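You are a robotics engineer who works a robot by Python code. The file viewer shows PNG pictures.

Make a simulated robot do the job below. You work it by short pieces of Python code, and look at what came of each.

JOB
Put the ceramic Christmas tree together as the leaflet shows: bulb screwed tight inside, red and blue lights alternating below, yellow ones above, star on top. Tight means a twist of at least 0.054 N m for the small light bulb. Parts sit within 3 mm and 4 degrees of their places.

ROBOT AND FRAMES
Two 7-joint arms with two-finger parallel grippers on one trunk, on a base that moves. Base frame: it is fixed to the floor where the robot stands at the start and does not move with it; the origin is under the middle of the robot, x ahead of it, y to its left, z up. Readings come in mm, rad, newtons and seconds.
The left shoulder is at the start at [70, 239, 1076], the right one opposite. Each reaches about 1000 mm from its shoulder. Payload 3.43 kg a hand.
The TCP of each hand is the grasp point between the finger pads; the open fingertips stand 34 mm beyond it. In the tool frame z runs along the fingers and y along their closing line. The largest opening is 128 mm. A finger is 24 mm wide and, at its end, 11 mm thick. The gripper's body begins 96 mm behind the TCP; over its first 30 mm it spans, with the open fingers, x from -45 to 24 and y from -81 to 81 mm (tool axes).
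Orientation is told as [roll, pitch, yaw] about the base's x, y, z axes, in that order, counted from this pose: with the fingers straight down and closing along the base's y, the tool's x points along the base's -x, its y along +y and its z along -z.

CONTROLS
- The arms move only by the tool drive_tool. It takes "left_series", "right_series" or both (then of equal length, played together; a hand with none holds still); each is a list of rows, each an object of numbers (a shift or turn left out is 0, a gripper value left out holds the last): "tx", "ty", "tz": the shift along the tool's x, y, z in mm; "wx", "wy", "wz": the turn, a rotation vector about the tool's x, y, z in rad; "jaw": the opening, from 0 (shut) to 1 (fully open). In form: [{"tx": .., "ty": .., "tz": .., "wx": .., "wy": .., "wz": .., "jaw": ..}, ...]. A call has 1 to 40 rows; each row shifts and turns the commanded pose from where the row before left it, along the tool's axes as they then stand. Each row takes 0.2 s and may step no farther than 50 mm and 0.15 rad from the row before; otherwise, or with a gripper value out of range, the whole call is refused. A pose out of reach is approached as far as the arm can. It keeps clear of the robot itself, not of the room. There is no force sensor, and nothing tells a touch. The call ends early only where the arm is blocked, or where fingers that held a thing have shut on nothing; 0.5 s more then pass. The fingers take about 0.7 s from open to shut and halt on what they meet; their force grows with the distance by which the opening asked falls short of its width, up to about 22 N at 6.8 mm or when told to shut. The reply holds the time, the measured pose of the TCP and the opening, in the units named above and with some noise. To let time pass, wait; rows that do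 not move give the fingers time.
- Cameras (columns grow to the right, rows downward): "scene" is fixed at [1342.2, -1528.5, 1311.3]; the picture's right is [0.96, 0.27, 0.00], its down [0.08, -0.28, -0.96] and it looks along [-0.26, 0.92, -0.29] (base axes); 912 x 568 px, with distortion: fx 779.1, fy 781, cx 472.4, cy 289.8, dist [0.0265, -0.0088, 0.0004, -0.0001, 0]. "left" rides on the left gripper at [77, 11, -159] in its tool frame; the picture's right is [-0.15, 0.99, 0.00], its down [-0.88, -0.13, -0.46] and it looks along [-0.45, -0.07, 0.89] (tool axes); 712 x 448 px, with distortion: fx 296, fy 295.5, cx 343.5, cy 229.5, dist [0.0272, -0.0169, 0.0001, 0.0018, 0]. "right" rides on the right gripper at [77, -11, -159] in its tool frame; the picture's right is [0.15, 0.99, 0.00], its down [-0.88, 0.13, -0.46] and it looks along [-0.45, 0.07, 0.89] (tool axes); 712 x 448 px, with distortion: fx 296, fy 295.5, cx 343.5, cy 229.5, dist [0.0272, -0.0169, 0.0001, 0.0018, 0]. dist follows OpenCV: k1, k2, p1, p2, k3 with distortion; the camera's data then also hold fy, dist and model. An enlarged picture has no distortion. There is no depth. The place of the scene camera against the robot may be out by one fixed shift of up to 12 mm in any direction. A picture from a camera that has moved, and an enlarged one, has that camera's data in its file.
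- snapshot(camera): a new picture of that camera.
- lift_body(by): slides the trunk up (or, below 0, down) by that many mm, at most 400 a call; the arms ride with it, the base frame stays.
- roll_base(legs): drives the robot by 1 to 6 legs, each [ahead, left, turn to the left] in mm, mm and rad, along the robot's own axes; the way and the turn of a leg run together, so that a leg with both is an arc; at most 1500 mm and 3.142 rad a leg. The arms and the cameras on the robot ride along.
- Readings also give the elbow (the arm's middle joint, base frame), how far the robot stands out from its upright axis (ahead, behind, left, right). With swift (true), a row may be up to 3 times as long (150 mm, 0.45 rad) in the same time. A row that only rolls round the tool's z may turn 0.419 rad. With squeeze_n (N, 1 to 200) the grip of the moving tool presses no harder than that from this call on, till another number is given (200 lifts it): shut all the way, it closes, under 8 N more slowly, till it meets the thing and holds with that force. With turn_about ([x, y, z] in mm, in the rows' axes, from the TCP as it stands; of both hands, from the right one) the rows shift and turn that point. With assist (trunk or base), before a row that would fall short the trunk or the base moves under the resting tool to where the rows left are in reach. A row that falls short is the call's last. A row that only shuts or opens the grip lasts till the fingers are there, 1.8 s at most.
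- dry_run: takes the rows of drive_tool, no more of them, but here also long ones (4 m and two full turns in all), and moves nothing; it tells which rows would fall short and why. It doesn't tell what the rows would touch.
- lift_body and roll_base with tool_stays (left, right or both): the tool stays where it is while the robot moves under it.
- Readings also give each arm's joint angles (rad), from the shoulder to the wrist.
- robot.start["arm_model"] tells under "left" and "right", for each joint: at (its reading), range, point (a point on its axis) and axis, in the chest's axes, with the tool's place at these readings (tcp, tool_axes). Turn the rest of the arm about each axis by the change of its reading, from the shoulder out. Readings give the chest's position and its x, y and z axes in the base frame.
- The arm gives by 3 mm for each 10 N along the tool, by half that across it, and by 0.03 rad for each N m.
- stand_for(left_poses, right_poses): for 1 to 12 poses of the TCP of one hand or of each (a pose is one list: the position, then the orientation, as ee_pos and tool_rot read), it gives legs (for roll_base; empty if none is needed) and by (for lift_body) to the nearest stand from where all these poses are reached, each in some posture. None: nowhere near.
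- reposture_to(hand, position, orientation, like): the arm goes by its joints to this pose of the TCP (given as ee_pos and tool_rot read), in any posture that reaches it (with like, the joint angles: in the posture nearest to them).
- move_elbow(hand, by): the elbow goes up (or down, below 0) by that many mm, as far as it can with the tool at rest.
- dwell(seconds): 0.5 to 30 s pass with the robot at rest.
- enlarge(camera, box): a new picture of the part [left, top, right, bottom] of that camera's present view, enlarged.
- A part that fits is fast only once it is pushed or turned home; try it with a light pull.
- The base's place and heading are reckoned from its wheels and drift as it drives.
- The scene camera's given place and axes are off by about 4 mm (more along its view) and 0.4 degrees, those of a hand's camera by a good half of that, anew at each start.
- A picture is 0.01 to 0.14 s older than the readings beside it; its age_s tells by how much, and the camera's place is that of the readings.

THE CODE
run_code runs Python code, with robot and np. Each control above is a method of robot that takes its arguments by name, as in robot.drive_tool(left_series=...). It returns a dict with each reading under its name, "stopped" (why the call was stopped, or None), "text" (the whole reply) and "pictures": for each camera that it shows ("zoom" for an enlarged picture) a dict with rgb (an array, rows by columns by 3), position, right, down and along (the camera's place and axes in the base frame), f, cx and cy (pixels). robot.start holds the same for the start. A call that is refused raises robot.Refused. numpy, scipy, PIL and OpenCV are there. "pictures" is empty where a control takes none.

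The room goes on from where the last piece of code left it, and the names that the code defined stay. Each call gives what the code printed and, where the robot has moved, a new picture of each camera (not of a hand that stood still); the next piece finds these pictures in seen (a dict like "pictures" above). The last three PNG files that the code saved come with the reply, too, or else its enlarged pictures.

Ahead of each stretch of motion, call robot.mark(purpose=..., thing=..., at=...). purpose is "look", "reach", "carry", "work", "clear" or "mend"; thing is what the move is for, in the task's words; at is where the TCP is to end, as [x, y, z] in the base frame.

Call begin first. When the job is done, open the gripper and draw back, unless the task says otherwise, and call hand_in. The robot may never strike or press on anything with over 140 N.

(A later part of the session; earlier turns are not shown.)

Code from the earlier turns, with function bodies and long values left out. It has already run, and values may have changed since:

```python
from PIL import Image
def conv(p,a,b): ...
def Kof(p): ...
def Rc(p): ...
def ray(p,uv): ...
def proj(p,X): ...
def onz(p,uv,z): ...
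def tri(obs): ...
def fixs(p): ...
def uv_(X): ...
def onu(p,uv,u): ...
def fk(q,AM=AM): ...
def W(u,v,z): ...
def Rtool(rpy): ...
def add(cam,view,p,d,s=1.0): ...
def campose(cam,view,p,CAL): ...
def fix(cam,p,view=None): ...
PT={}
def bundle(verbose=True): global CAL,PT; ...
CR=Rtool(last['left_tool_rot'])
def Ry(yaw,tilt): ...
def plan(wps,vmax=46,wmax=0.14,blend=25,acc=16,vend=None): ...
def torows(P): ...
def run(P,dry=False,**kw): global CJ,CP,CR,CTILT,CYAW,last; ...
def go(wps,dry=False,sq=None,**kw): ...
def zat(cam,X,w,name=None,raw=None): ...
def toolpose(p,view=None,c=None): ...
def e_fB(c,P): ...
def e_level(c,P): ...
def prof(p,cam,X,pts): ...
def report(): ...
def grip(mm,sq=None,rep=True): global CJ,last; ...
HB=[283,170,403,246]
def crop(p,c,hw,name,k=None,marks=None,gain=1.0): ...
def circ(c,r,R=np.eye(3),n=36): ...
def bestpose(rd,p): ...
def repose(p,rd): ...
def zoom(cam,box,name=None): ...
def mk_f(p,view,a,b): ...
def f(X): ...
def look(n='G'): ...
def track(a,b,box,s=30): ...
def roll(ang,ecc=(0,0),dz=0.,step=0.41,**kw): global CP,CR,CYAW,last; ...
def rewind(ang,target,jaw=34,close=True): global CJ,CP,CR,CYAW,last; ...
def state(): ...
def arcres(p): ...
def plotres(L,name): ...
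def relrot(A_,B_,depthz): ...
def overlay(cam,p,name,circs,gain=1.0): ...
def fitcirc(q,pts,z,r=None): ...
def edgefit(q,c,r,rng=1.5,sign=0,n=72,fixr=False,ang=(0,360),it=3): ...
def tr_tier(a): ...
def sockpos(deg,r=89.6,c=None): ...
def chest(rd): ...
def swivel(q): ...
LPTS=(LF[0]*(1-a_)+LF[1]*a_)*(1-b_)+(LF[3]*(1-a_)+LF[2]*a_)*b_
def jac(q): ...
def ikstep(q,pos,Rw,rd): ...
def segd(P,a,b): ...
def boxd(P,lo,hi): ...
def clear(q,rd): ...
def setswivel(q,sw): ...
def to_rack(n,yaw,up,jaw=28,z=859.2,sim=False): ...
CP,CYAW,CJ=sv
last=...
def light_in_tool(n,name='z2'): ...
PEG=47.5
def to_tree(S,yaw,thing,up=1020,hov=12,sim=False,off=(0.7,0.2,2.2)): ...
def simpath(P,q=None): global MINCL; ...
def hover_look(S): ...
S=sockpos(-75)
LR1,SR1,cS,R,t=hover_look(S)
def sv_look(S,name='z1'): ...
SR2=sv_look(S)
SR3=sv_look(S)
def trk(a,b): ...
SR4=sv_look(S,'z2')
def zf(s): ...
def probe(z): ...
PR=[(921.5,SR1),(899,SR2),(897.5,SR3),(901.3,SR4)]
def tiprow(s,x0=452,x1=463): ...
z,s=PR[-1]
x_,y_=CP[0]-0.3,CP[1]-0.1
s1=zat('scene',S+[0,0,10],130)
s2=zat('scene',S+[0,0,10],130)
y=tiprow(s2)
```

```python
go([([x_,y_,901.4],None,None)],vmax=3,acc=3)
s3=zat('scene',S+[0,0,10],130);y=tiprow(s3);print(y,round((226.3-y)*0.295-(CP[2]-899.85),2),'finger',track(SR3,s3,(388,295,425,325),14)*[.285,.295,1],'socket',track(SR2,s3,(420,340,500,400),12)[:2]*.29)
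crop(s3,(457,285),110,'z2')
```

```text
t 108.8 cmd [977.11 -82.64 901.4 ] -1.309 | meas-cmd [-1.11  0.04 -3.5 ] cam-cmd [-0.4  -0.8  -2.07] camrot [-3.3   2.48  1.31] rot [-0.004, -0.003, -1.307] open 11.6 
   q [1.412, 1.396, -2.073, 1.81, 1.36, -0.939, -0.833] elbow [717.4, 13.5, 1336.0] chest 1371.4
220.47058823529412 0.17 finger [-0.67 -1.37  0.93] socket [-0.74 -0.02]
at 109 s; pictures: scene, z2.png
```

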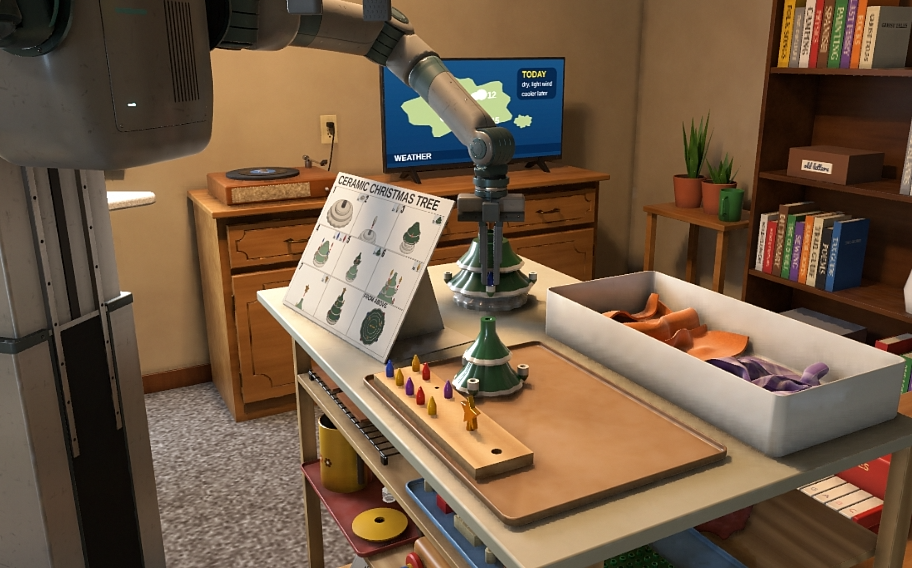

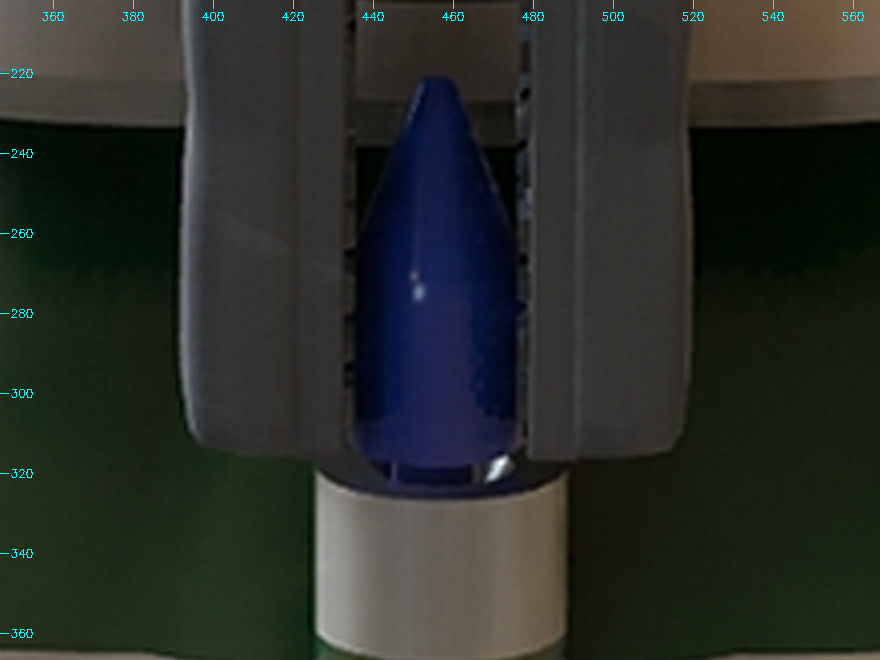

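```python
run(np.array([[x_+0.3,y_,897.8,CYAW,0],[x_+0.3,y_,897.8,CYAW,0],[x_+0.3,y_,897.8,CYAW,26]]))
s4=zat('scene',S+[0,0,10],130);print(tiprow(s4));crop(s4,(457,285),110,'z3')
def to_rack(n,yaw,up,jaw=26,z=860.0,sim=False):
    X=PT[n]+[1.3,0.2,0];p=CP.copy()
    wp=[([p[0],p[1],up],None,None),([1075,-125,max(up+5,1000)],CYAW*0.7+yaw*0.3,(CJ+jaw)/2)]
    wp+=[([1115,-290,1005],CYAW*0.35+yaw*0.65,jaw),([max(X[0]+12,1000),X[1]-5,985],yaw,jaw),([X[0],X[1],920],yaw,jaw),([X[0],X[1],z],yaw,jaw)]
    P=plan(wp,blend=40,acc=10);simpath(P)
    if not sim:
        assert MINCL>15
        robot.mark(purpose='reach',thing={'b':'blue light','r':'red light','y':'yellow light'}[n[0]],at=[float(X[0]),float(X[1]),z]);run(P)
    return P
assert tiprow(s4)>225
to_rack('r1',-0.2,975)
LS1=light_in_tool('r1');SS1=zat('scene',[954,3,870],170,'z1')
```

```text
t 109.7 cmd [977.41 -82.64 897.8 ] -1.309 | meas-cmd [-1.91 -0.16 -1.4 ] cam-cmd [-0.91  0.2  -1.34] camrot [-1.5  -4.66  2.04] rot [0.006, -0.002, -1.308] open 25.7 
   q [1.405, 1.396, -2.075, 1.808, 1.351, -0.925, -0.826] elbow [721.5, 10.5, 1332.4] chest 1371.4
226.16
end q [ 1.24  0.44 -1.97  1.96  1.06 -1.22  1.46] swivel 8.3 min clear upper/fore/hand/cam [108.85  74.04  59.52  67.02]
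t 115.2 cmd [ 999.48 -555.78  860.  ] -0.2 | meas-cmd [-1.48 -0.12 -2.1 ] cam-cmd [-0.72  1.    0.32] camrot [-1.97 -3.7  -3.97] rot [0.001, -0.003, -0.203] open 25.7 
   q [1.25, 0.443, -1.997, 1.976, 1.04, -1.201, 1.484] elbow [1001.1, -243.4, 1229.3] chest 1370.9
map in tool [-0.02 -0.36 11.43] tip px [[345.09 269.53]] axis px [[348.38 268.75]]
at 115 s; pictures: scene, left, z3.png, z2.png, z1.png
```

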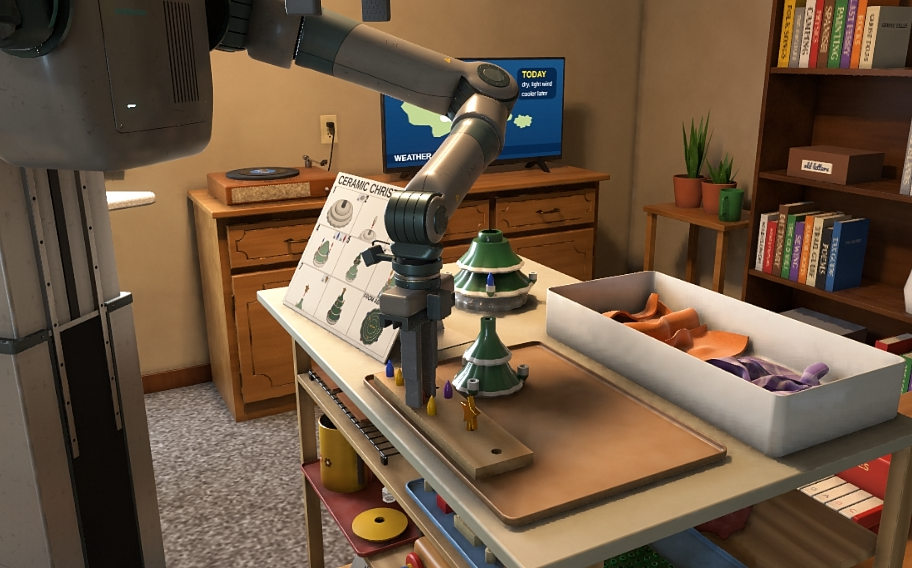

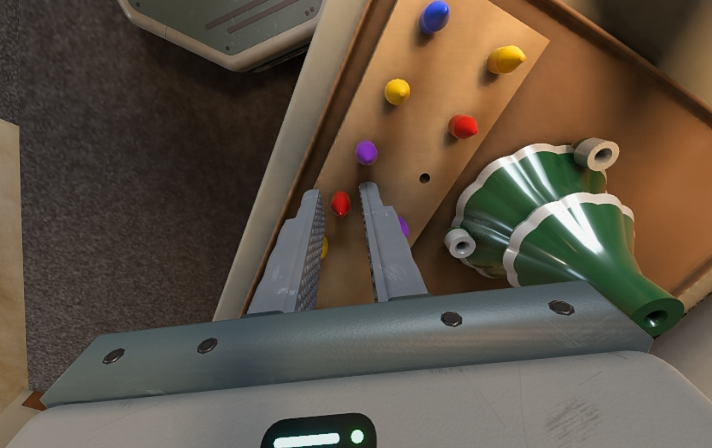

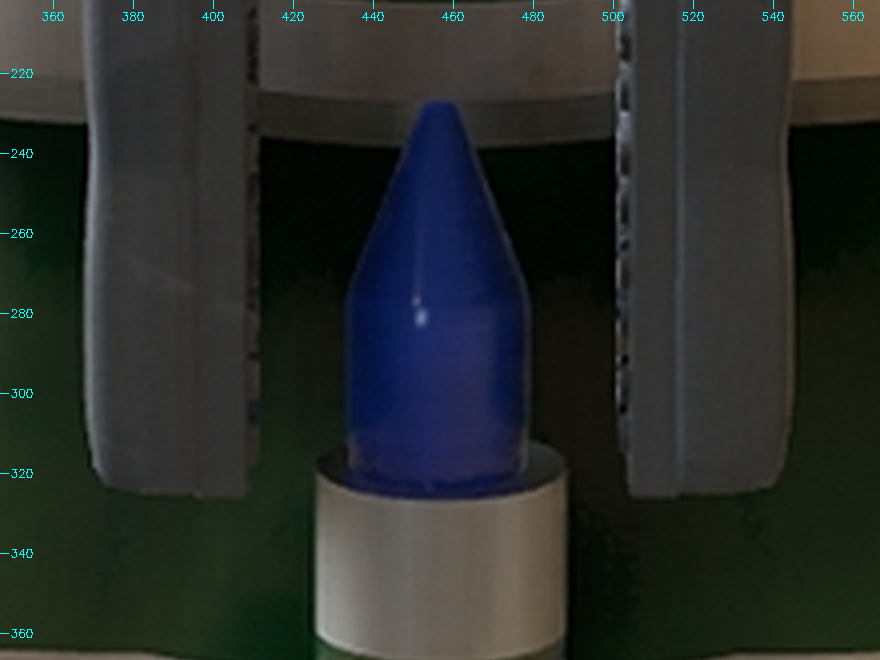

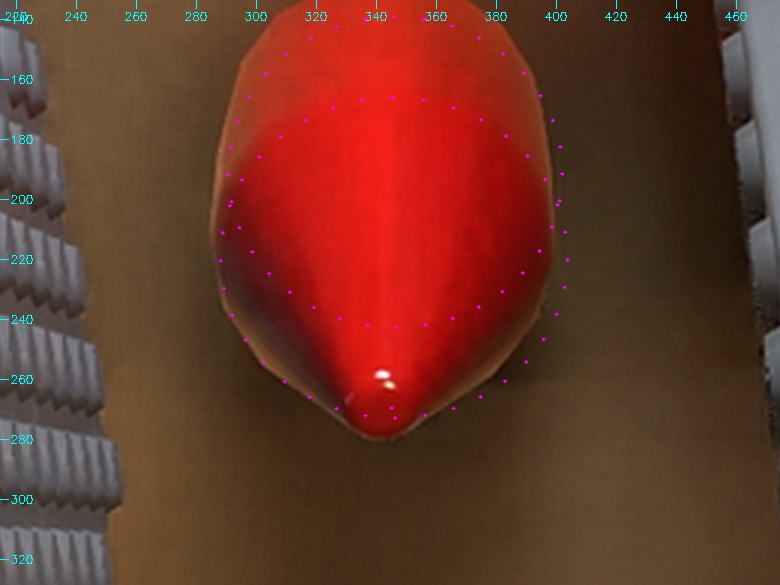

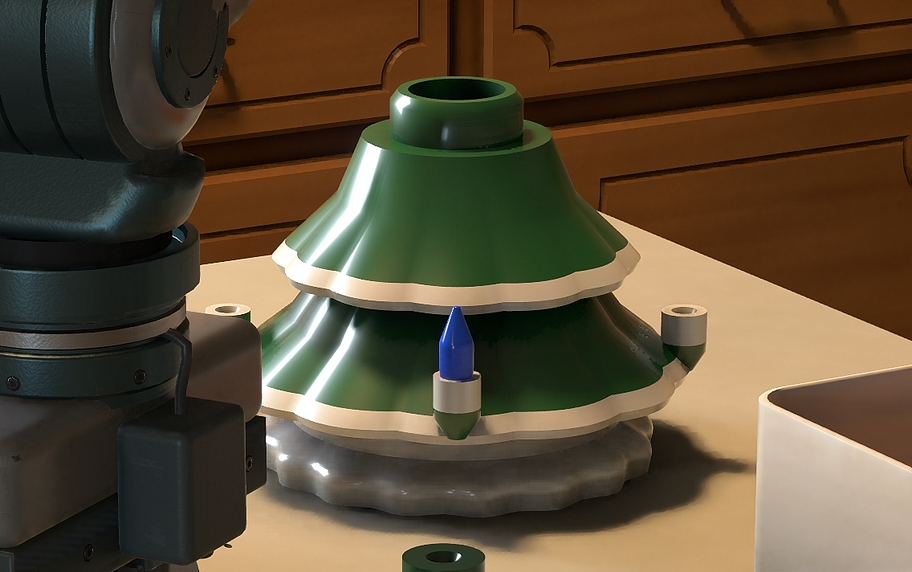

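```python
def fetch(S,yaw,thing,up=1005):
    global ZG,LG_,PEG
    grip(0,200);assert 10<last['left_opening']<13.5
    LG_=zoom('left',HB);ZG=toolpose(LG_)[1][2]-820.3;PEG=ZG+11.5
    to_tree(S,yaw,thing,up=up)
    out=hover_look(S);b=zoom('left',HB)
    Image.fromarray(np.clip(np.hstack([LG_['rgb'][90:310,250:450],b['rgb'][90:310,250:450]])*1.4,0,255).astype(np.uint8)).resize((800,440),Image.BICUBIC).save('z3.png');print('shoulder in tool z',ZG)
    return out
TC=np.array([953.9,2.6,859.8]);S=sockpos(14.9)
LR1,SR1,cS,R,t=fetch(S,np.radians(15),'red light')
```

```text
t 115.8 cmd [ 999.48 -555.78  860.  ] -0.2 | meas-cmd [-1.38  0.28 -1.8 ] cam-cmd [-0.75  1.41  0.57] camrot [-0.6  -3.5  -4.07] rot [0.001, -0.003, -0.203] open 11.7 
   q [1.25, 0.443, -1.997, 1.976, 1.042, -1.201, 1.482] elbow [1001.1, -243.4, 1229.3] chest 1371.0
end q [ 1.41  1.33 -1.97  1.38  1.64 -1.02  0.29] swivel 25.8 min clear upper/fore/hand/cam [119.72  83.98  84.16  83.67]
t 122.0 cmd [1041.19   25.84  923.64] 0.262 | meas-cmd [-1.49  0.36 -1.64] cam-cmd [ 0.51  0.66 -0.79] camrot [ 2.12  2.22 -3.15] rot [0.003, -0.001, 0.26] open 11.7 
   q [1.408, 1.33, -1.976, 1.395, 1.63, -1.009, 0.305] elbow [749.6, 6.8, 1332.9] chest 1371.9
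outer [1039.94   26.98  859.8 ] 0.925 in tool [ 0.05  0.58 62.06] | chamfer [1039.93   27.03  859.8 ] 5.14 1.0 in tool [ 0.05  0.62 62.06]
shoulder in tool z 38.1432390449844
at 122 s; pictures: scene, left, z2.png, z1.png, z3.png
```

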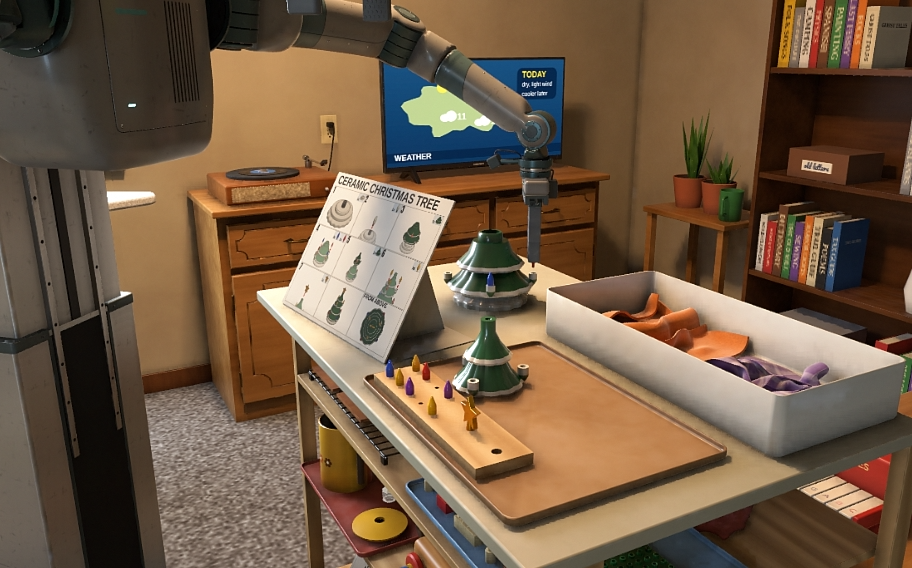

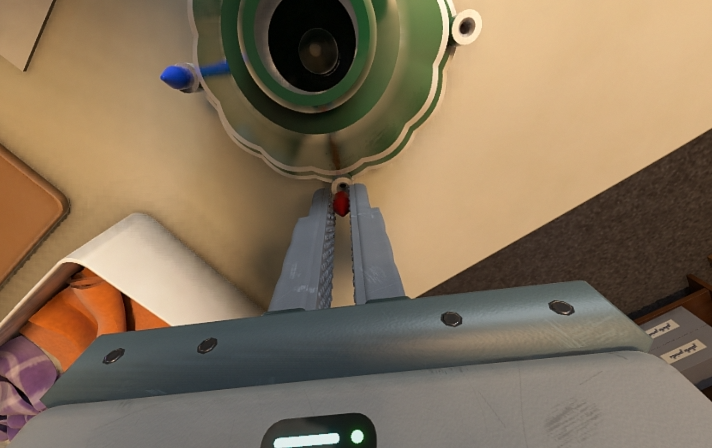

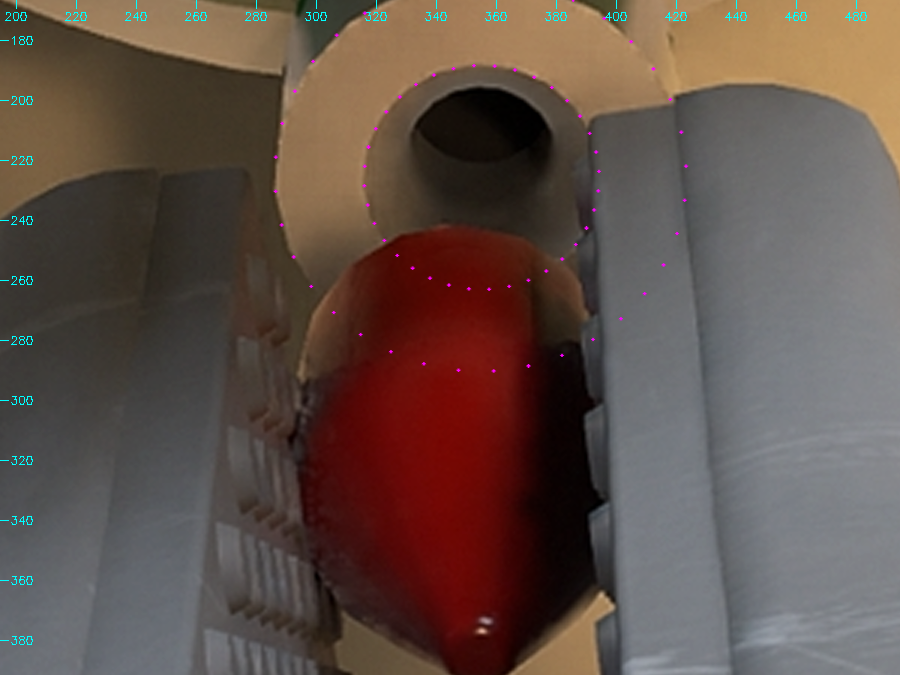

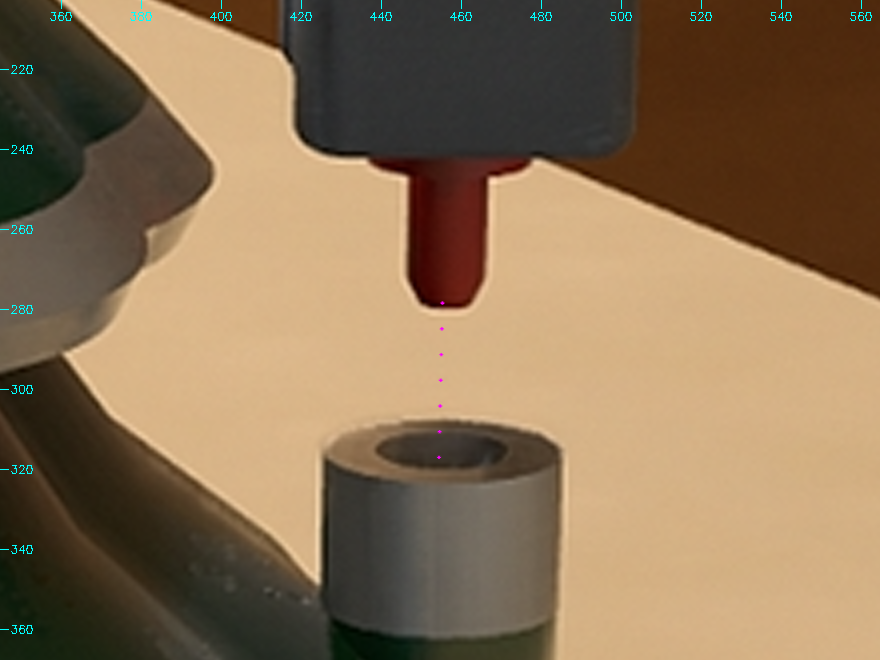

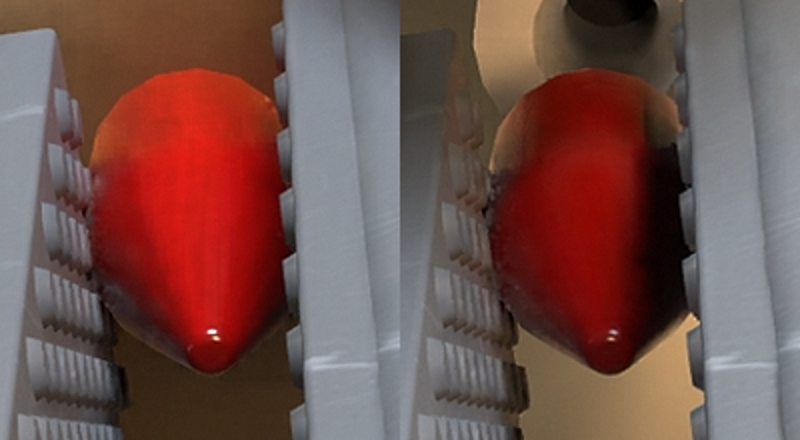

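```python
def peg_in_tool(p,ZG,guess=(0,0)):
    q=fix('left',p);R,t=toolpose(p);a0=np.degrees(CYAW)+180
    cb,r_,ok=edgefit(q,t+R@[*guess,ZG],6.0,rng=1.3,ang=(a0-55,a0+55),fixr=True,n=30)
    ct,r2,ok2=edgefit(q,t+R@[*guess,ZG-26.4],1.2,rng=1.1,ang=(a0+180-60,a0+180+60),fixr=True,n=20)
    b=R.T@(cb-t);tp=R.T@(ct-t);e=b+(b-tp)*9/26.4;print('bottom',b,ok,'tip',tp,ok2,'peg',e);return e
print(peg_in_tool(LR1,ZG))
def insert(dx,dy,dz,thing,jaw=26,press=2.0):
    P1=CP+CR@[dx,dy,0];robot.mark(purpose='carry',thing=thing,at=(P1-[0,0,dz]).tolist())
    P=plan([(P1+[0,0,-5],None,None),(P1-[0,0,dz+press],None,None)],vmax=5,acc=3,blend=2);run(P)
    a=zoom('left',HB);R,t=toolpose(a);gap=t[2]-ZG-S[2];print('shoulder above socket',round(gap,2))
    if gap<2.2:
        robot.mark(purpose='clear',thing=thing,at=CP.tolist());grip(jaw)
    sv_look(S);zoom('left',[283,150,403,226],'z2');return gap
insert(0.1,1.3,22.9,'red light')
```

```text
bottom [ 0.56 -0.24 38.14] 0.9666666666666667 tip [ 0.04  0.67 11.75] 1.0 peg [ 0.74 -0.55 47.14]
[ 0.74 -0.55 47.14]
t 124.1 cmd [1040.75   27.07  898.74] 0.262 | meas-cmd [-0.15 -0.07  0.56] cam-cmd [1.04 1.76 1.93] camrot [-1.34  0.2  -0.79] rot [0.0, 0.001, 0.259] open 11.7 
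   q [1.353, 1.3, -1.974, 1.349, 1.656, -0.956, 0.283] elbow [757.5, -3.0, 1325.8] chest 1370.6
shoulder above socket 1.35
t 124.6 cmd [1040.75   27.07  898.74] 0.262 | meas-cmd [ 0.65 -0.07 -2.14] cam-cmd [ 2.16  0.6  -2.64] camrot [-3.47  2.1  -2.35] rot [-0.002, 0.002, 0.259] open 26.5 
   q [1.349, 1.297, -1.974, 1.346, 1.658, -0.955, 0.283] elbow [761.9, 2.4, 1324.4] chest 1370.2
at 125 s; pictures: scene, left, z1.png, z2.png
```

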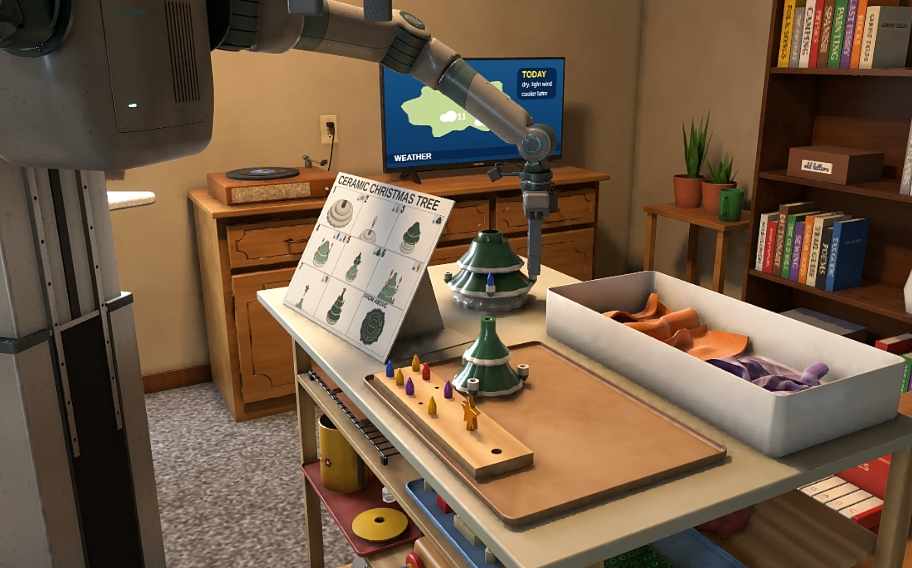

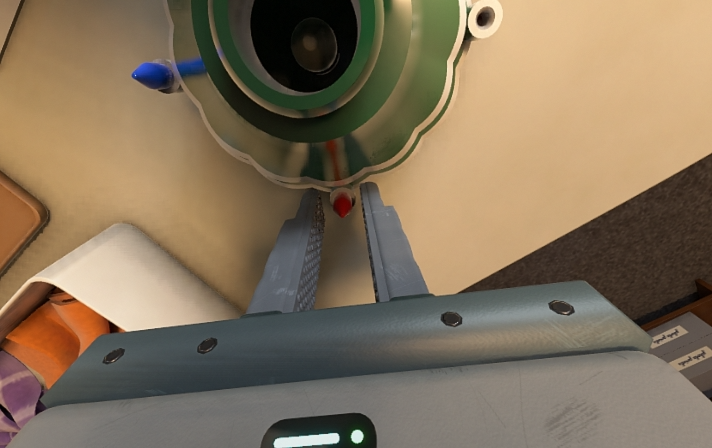

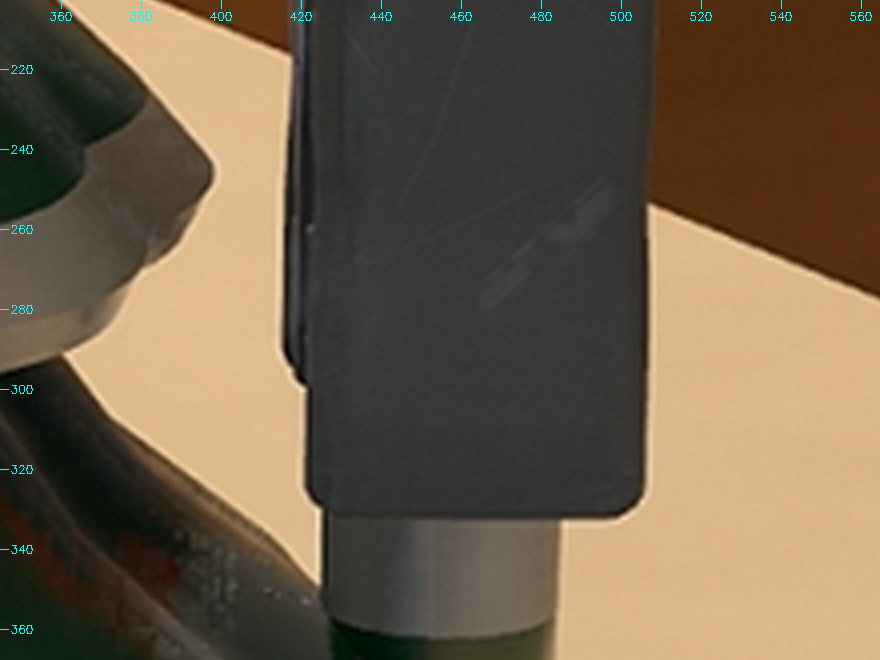

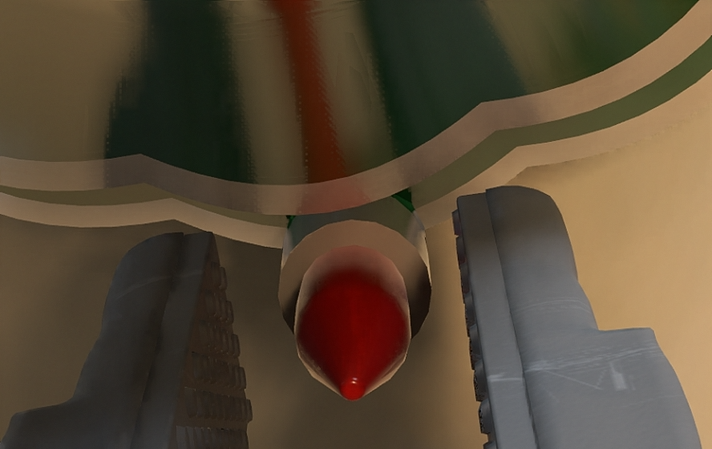

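```python
def clear(q,rd):
    Rb,tb=chest(rd);p,R,P=fk(q);P=P@Rb.T+tb;p=Rb@p+tb;R=Rb@R;T=(LPTS-p)@R
    h=min(boxd(T,[-45,-82,-128],[24,82,-96]),boxd(T,[-50,-70,-170],[35,70,-126]),segd(T,np.array([0,0,-160.]),np.array([0,0,-236.]))-55,boxd(T,[-14,-40,-96],[14,40,55]))
    return np.array([segd(LPTS,P[1],P[3])-60,segd(LPTS,P[3],P[5])-52,h,boxd(T,[40,-25,-200],[112,45,-135])])
for n in ['b1','r2','y3']:
    for yw in [-0.76,-0.3,0.1,0.4]: print(n,yw,end=' ');P=to_rack(n,yw,975,sim=True)
```

```text
b1 -0.76 end q [ 1.21  0.65 -2.06  2.23  0.88 -1.24  1.  ] swivel 12.8 min clear upper/fore/hand/cam [120.65  46.56  64.27  59.68]
b1 -0.3 end q [ 1.2   0.65 -2.05  2.23  0.88 -1.25  1.46] swivel 12.2 min clear upper/fore/hand/cam [118.5   45.57  46.61  63.07]
b1 0.1 end q [ 1.19  0.65 -2.04  2.23  0.88 -1.25  1.85] swivel 11.7 min clear upper/fore/hand/cam [116.63  44.72  48.46  67.02]
b1 0.4 end q [ 1.19  0.66 -2.03  2.23  0.88 -1.26  2.15] swivel 11.3 min clear upper/fore/hand/cam [115.22  44.1   39.4   71.08]
r2 -0.76 end q [ 1.26  0.64 -2.03  2.09  1.   -1.18  0.85] swivel 13.9 min clear upper/fore/hand/cam [136.    45.89  88.12  34.5 ]
r2 -0.3 end q [ 1.25  0.65 -2.01  2.09  0.99 -1.18  1.3 ] swivel 13.3 min clear upper/fore/hand/cam [133.75  44.72  65.33  62.72]
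r2 0.1 end q [ 1.24  0.65 -2.    2.09  0.99 -1.19  1.7 ] swivel 12.8 min clear upper/fore/hand/cam [131.78  43.7   50.26  66.64]
r2 0.4 end q [ 1.24  0.65 -1.99  2.09  0.99 -1.2   1.99] swivel 12.4 min clear upper/fore/hand/cam [130.3   42.94  47.22  71.32]
y3 -0.76 end q [ 1.24  0.72 -2.04  2.16  0.93 -1.18  0.86] swivel 15.2 min clear upper/fore/hand/cam [137.92  37.52  50.93  29.78]
y3 -0.3 end q [ 1.23  0.72 -2.03  2.16  0.93 -1.19  1.32] swivel 14.7 min clear upper/fore/hand/cam [135.88  36.83  28.02  59.64]
y3 0.1 end q [ 1.22  0.73 -2.02  2.16  0.93 -1.2   1.71] swivel 14.2 min clear upper/fore/hand/cam [134.09  36.24  21.91  66.68]
y3 0.4 end q [ 1.22  0.73 -2.01  2.16  0.93 -1.2   2.01] swivel 13.8 min clear upper/fore/hand/cam [132.74  35.8   20.93  69.48]
at 125 s; pictures: none, as the robot has not moved
```

```python
to_rack('b1',-0.7,980)
LS1=light_in_tool('b1');SS1=zat('scene',[954,3,870],170,'z1')
```

```text
end q [ 1.21  0.65 -2.06  2.23  0.88 -1.24  1.06] swivel 12.7 min clear upper/fore/hand/cam [120.31  46.4   60.26  59.52]
t 129.6 cmd [ 919.97 -475.43  860.  ] -0.7 | meas-cmd [-3.07 -0.47 -1.5 ] cam-cmd [-3.27 -0.04 -0.7 ] camrot [ 0.18  3.74 -5.45] rot [-0.003, 0.002, -0.705] open 26.5 
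   q [1.19, 0.654, -2.063, 2.231, 0.85, -1.241, 1.063] elbow [949.7, -163.6, 1222.8] chest 1372.1
map in tool [-1.31  1.33 11.63] tip px [[362.68 277.48]] axis px [[348.39 267.99]]
at 130 s; pictures: scene, left, z2.png, z1.png
```

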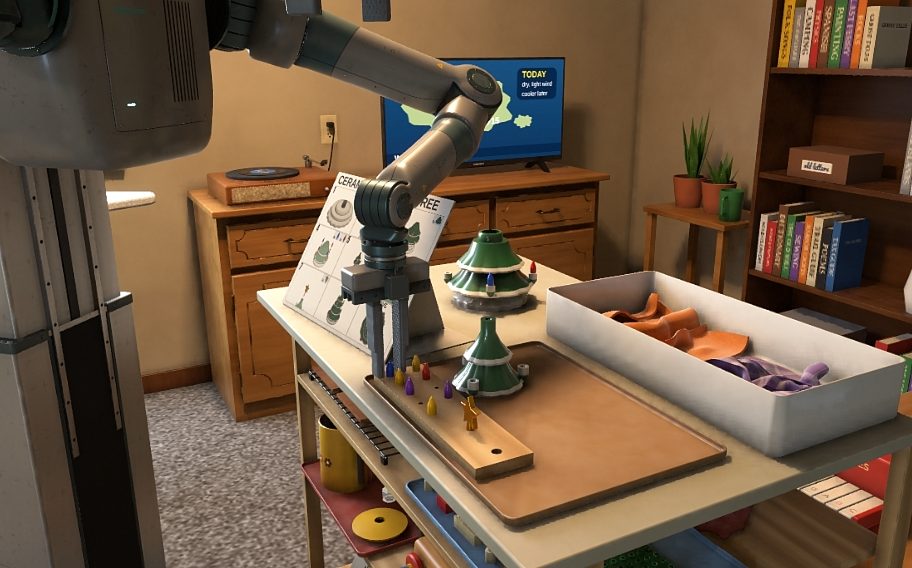

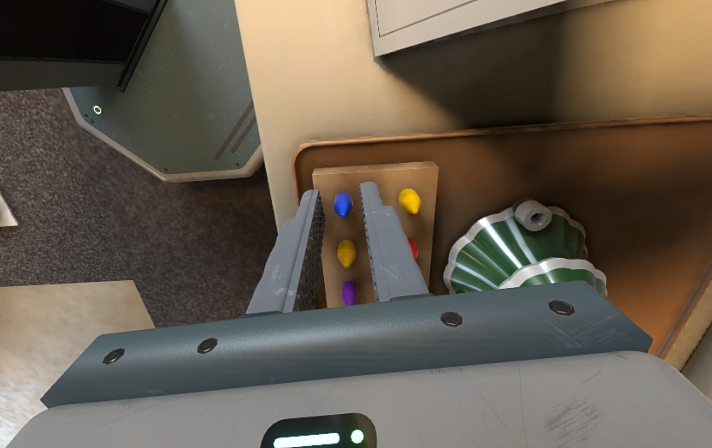

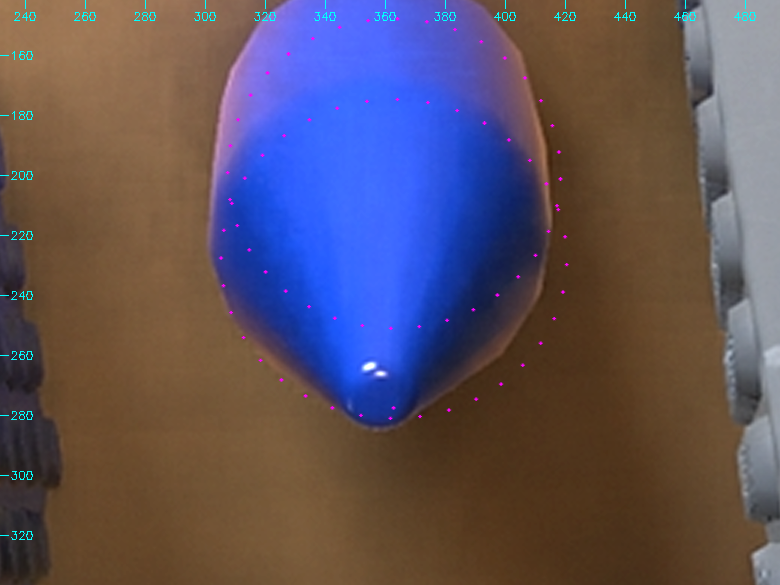

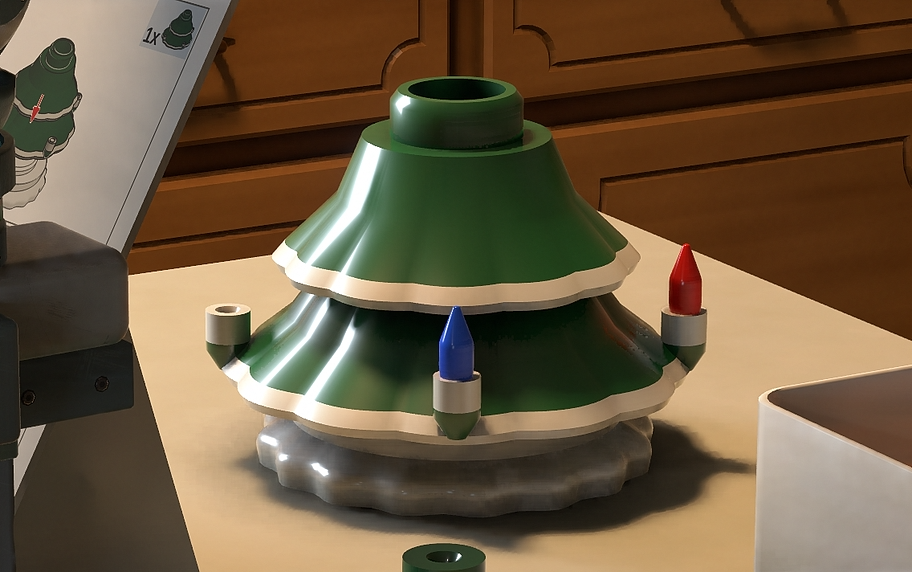

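```python
go([(CP+CR@[-0.5,1.1,0],None,None)])
S=sockpos(104.9)
LR1,SR1,cS,R,t=fetch(S,np.radians(-75),'blue light',up=1042)
e=peg_in_tool(LR1,ZG);print('shift',R.T@(cS-t)-e)
```

```text
t 131.0 cmd [ 921.06 -474.91  860.  ] -0.7 | meas-cmd [-3.26  0.21 -2.2 ] cam-cmd [-2.36  1.74 -1.11] camrot [ 0.09  1.98 -5.08] rot [-0.001, 0.002, -0.705] open 26.5 
   q [1.201, 0.654, -2.073, 2.227, 0.852, -1.232, 1.065] elbow [952.6, -166.5, 1223.2] chest 1371.4
t 131.6 cmd [ 921.06 -474.91  860.  ] -0.7 | meas-cmd [-2.96 -0.49 -2.5 ] cam-cmd [-1.87  0.33 -1.07] camrot [-0.14  3.42 -4.77] rot [-0.003, 0.002, -0.705] open 11.5 
   q [1.203, 0.653, -2.075, 2.227, 0.853, -1.23, 1.065] elbow [952.6, -166.5, 1223.2] chest 1371.4
end q [ 1.56  1.55 -2.17  1.46  1.65 -0.96 -1.44] swivel 29.4 min clear upper/fore/hand/cam [127.59  52.85  61.6   75.94]
t 138.0 cmd [931.56  89.39 922.71] -1.309 | meas-cmd [-0.16 -1.59 -3.61] cam-cmd [ 1.57 -0.14 -2.96] camrot [ 1.06 -3.39 -0.23] rot [0.005, 0.002, -1.309] open 11.5 
   q [1.421, 1.546, -2.047, 1.459, 1.644, -0.942, -1.429] elbow [660.1, 21.6, 1346.4] chest 1371.8
outer [929.46  88.69 859.8 ] 1.0 in tool [ 1.07 -2.41 59.1 ] | chamfer [929.45  88.71 859.8 ] 5.16 1.0 in tool [ 1.08 -2.41 59.1 ]
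shoulder in tool z 37.208054609774194
bottom [ 0.02 -0.08 37.21] 0.9666666666666667 tip [-0.23  0.35 10.81] 1.0 peg [ 0.11 -0.23 46.21]
shift [ 0.97 -2.18 12.9 ]
at 138 s; pictures: scene, left, z2.png, z1.png, z3.png
```

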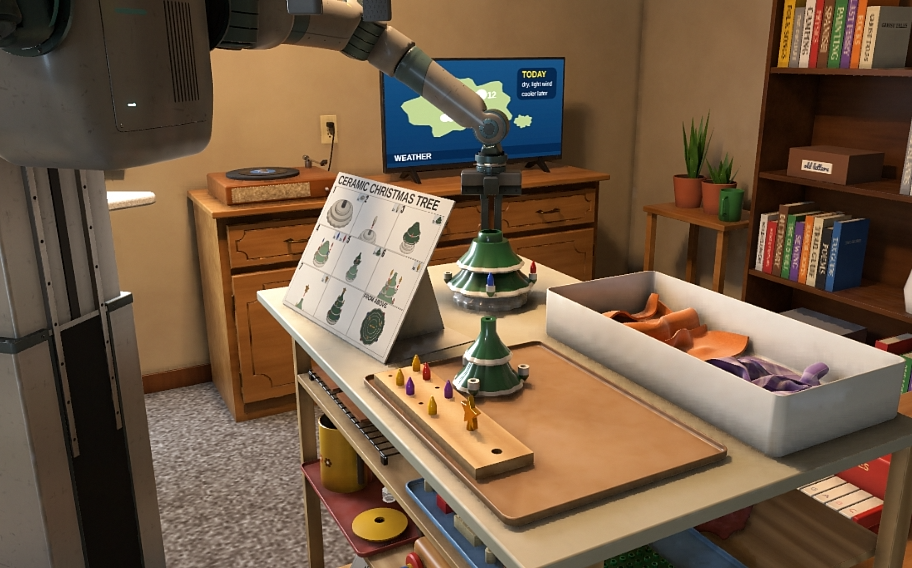

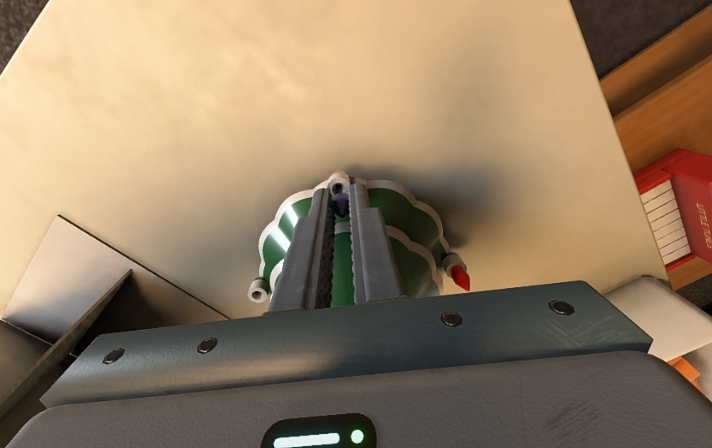

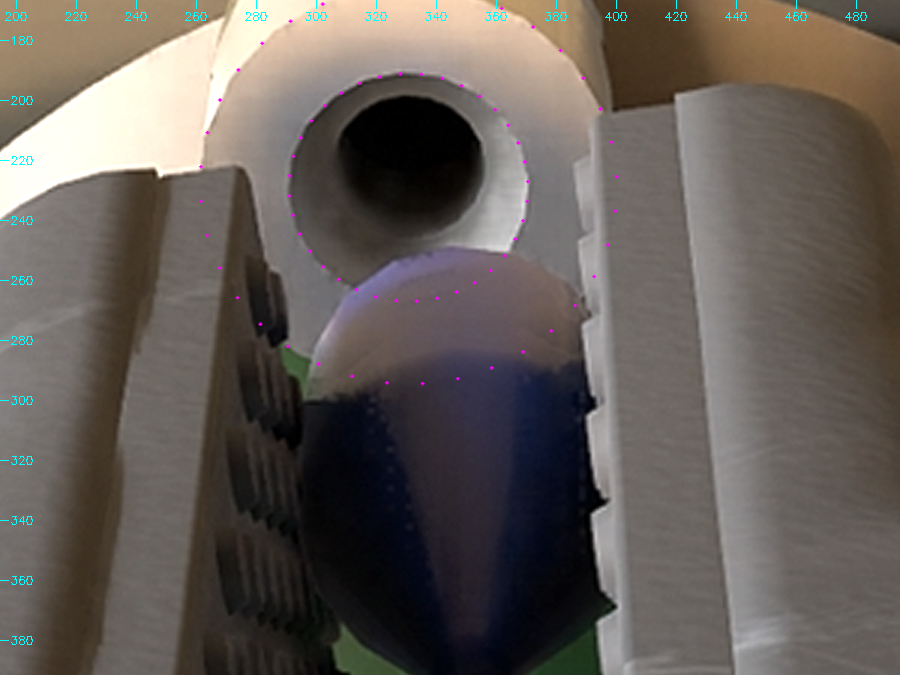

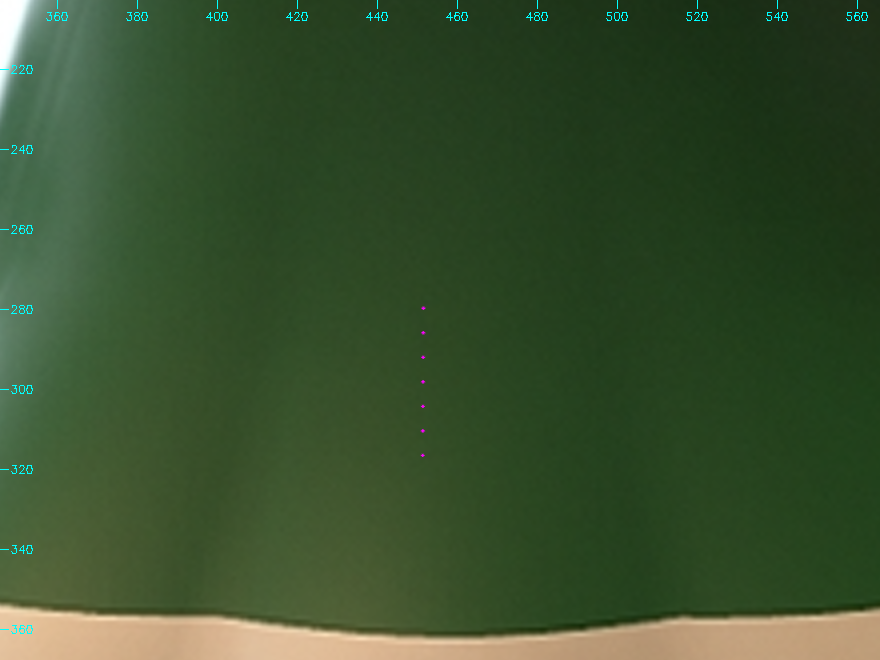

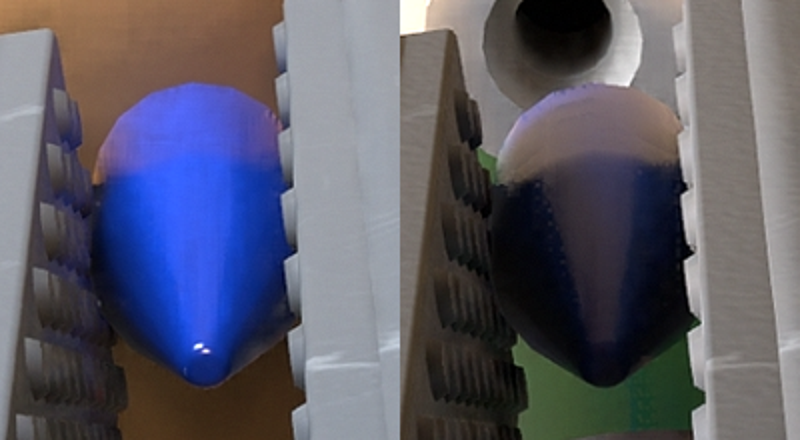

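```python
insert(1.4,-2.1,21.6,'blue light')
def seated(S):
    p=zoom('left',[283,150,403,226]);q=fix('left',p);R,t=toolpose(p);a0=np.degrees(CYAW)+180
    c,r_,ok=edgefit(q,t+R@[0,0,t[2]-S[2]],9,rng=1.6,ang=(a0-80,a0+80),fixr=True,n=40);cs=R.T@(c-t);print('socket',cs,ok);peg_in_tool(p,cs[2],cs[:2])
seated(S)
```

```text
t 139.7 cmd [929.17  90.2  899.11] -1.309 | meas-cmd [0.33 0.7  0.59] cam-cmd [0.87 0.02 0.86] camrot [ 4.6  -2.58  0.32] rot [0.005, 0.004, -1.309] open 11.4 
   q [1.375, 1.517, -2.066, 1.426, 1.67, -0.88, -1.443] elbow [670.0, 17.9, 1344.8] chest 1371.9
shoulder above socket 2.41
socket [-0.7  -0.21 39.61] 0.75
bottom [-0.86 -0.22 39.61] 0.9333333333333333 tip [-1.32  0.12 13.21] 1.0 peg [-0.71 -0.34 48.61]
at 140 s; pictures: scene, left, z1.png, z2.png
```

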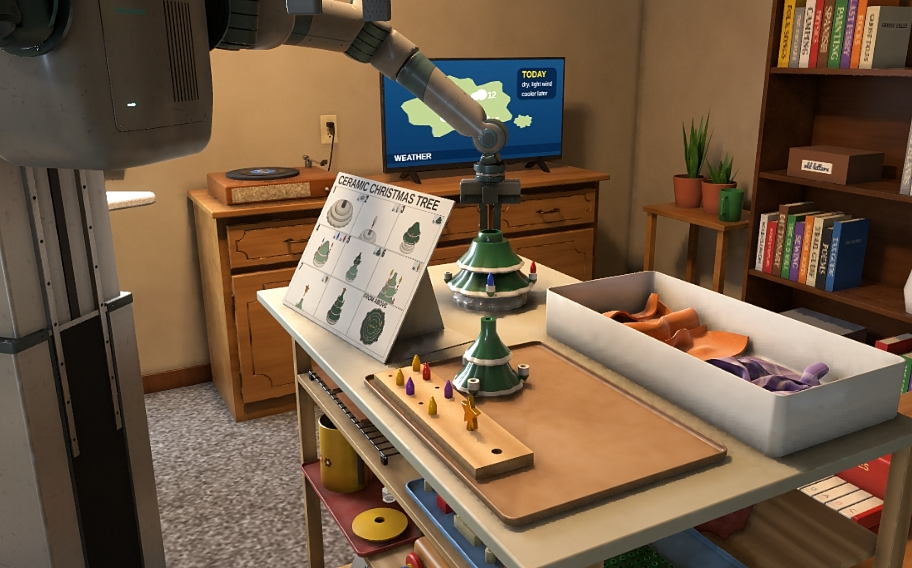

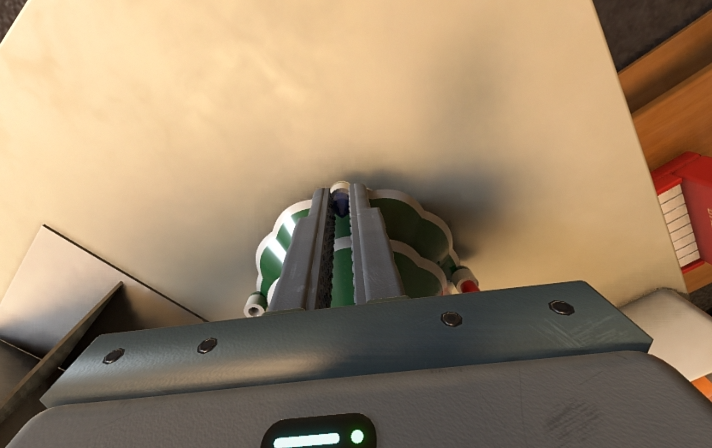

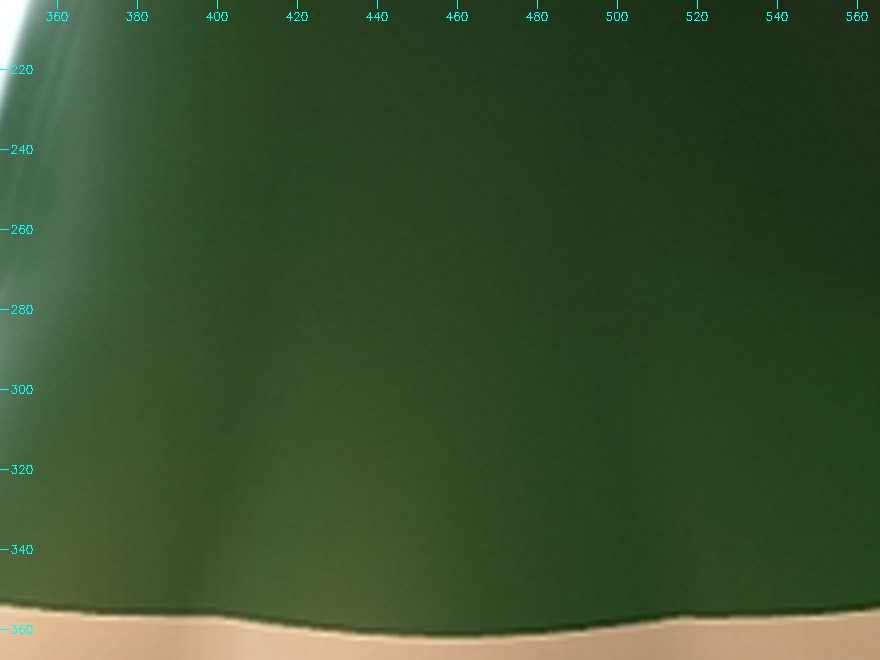

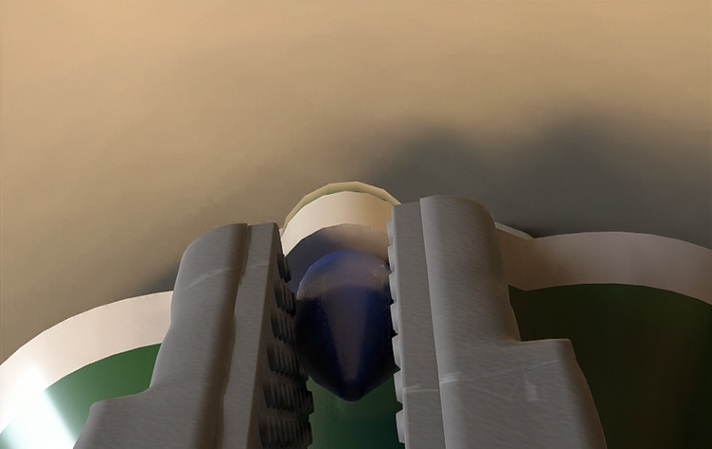

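```python
robot.mark(purpose='clear',thing='blue light',at=CP.tolist());grip(26)
def seated(S,name='z3'):
    p=zoom('left',[283,150,403,226],name);q=fix('left',p);R,t=toolpose(p);a0=np.degrees(CYAW)+180
    c,r_,ok=edgefit(q,t+R@[0,0,t[2]-S[2]],9,rng=1.6,ang=(a0-80,a0+80),fixr=True,n=40);cs=R.T@(c-t);print('socket',cs,ok);e=peg_in_tool(p,cs[2],cs[:2]);return np.linalg.norm((e-cs)[:2])
d=seated(S);print(d)
if d<1.3:
    to_rack('r2',-0.3,1030)
    LS1=light_in_tool('r2')
```

```text
t 140.4 cmd [929.17  90.2  899.11] -1.309 | meas-cmd [ 0.13 -1.6  -2.61] cam-cmd [ 0.   -1.32 -1.82] camrot [ 3.13 -3.08 -0.27] rot [0.005, 0.002, -1.309] open 26.7 
   q [1.372, 1.515, -2.068, 1.428, 1.672, -0.876, -1.442] elbow [670.0, 17.9, 1344.8] chest 1371.7
socket [-0.02 -0.25 36.55] 0.925
bottom [-0.18 -0.25 36.55] 0.8333333333333334 tip [-0.56 -0.13 10.15] 1.0 peg [-0.05 -0.29 45.55]
0.05562667017128913
end q [ 1.19  0.67 -1.93  2.08  0.98 -1.23  1.26] swivel 9.6 min clear upper/fore/hand/cam [120.38  38.21  65.37  60.8 ]
t 146.4 cmd [ 978.07 -470.52  860.  ] -0.3 | meas-cmd [-2.77  0.02 -3.9 ] cam-cmd [-1.17  0.52 -3.97] camrot [-1.07 -4.16 -5.23] rot [-0.001, -0.007, -0.306] open 26.7 
   q [1.218, 0.658, -2.005, 2.091, 0.956, -1.187, 1.304] elbow [952.6, -164.6, 1235.5] chest 1373.6
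map in tool [-1.07 -0.    9.01] tip px [[349.76 287.65]] axis px [[348.26 278.38]]
at 146 s; pictures: scene, left, z3.png, z2.png
```

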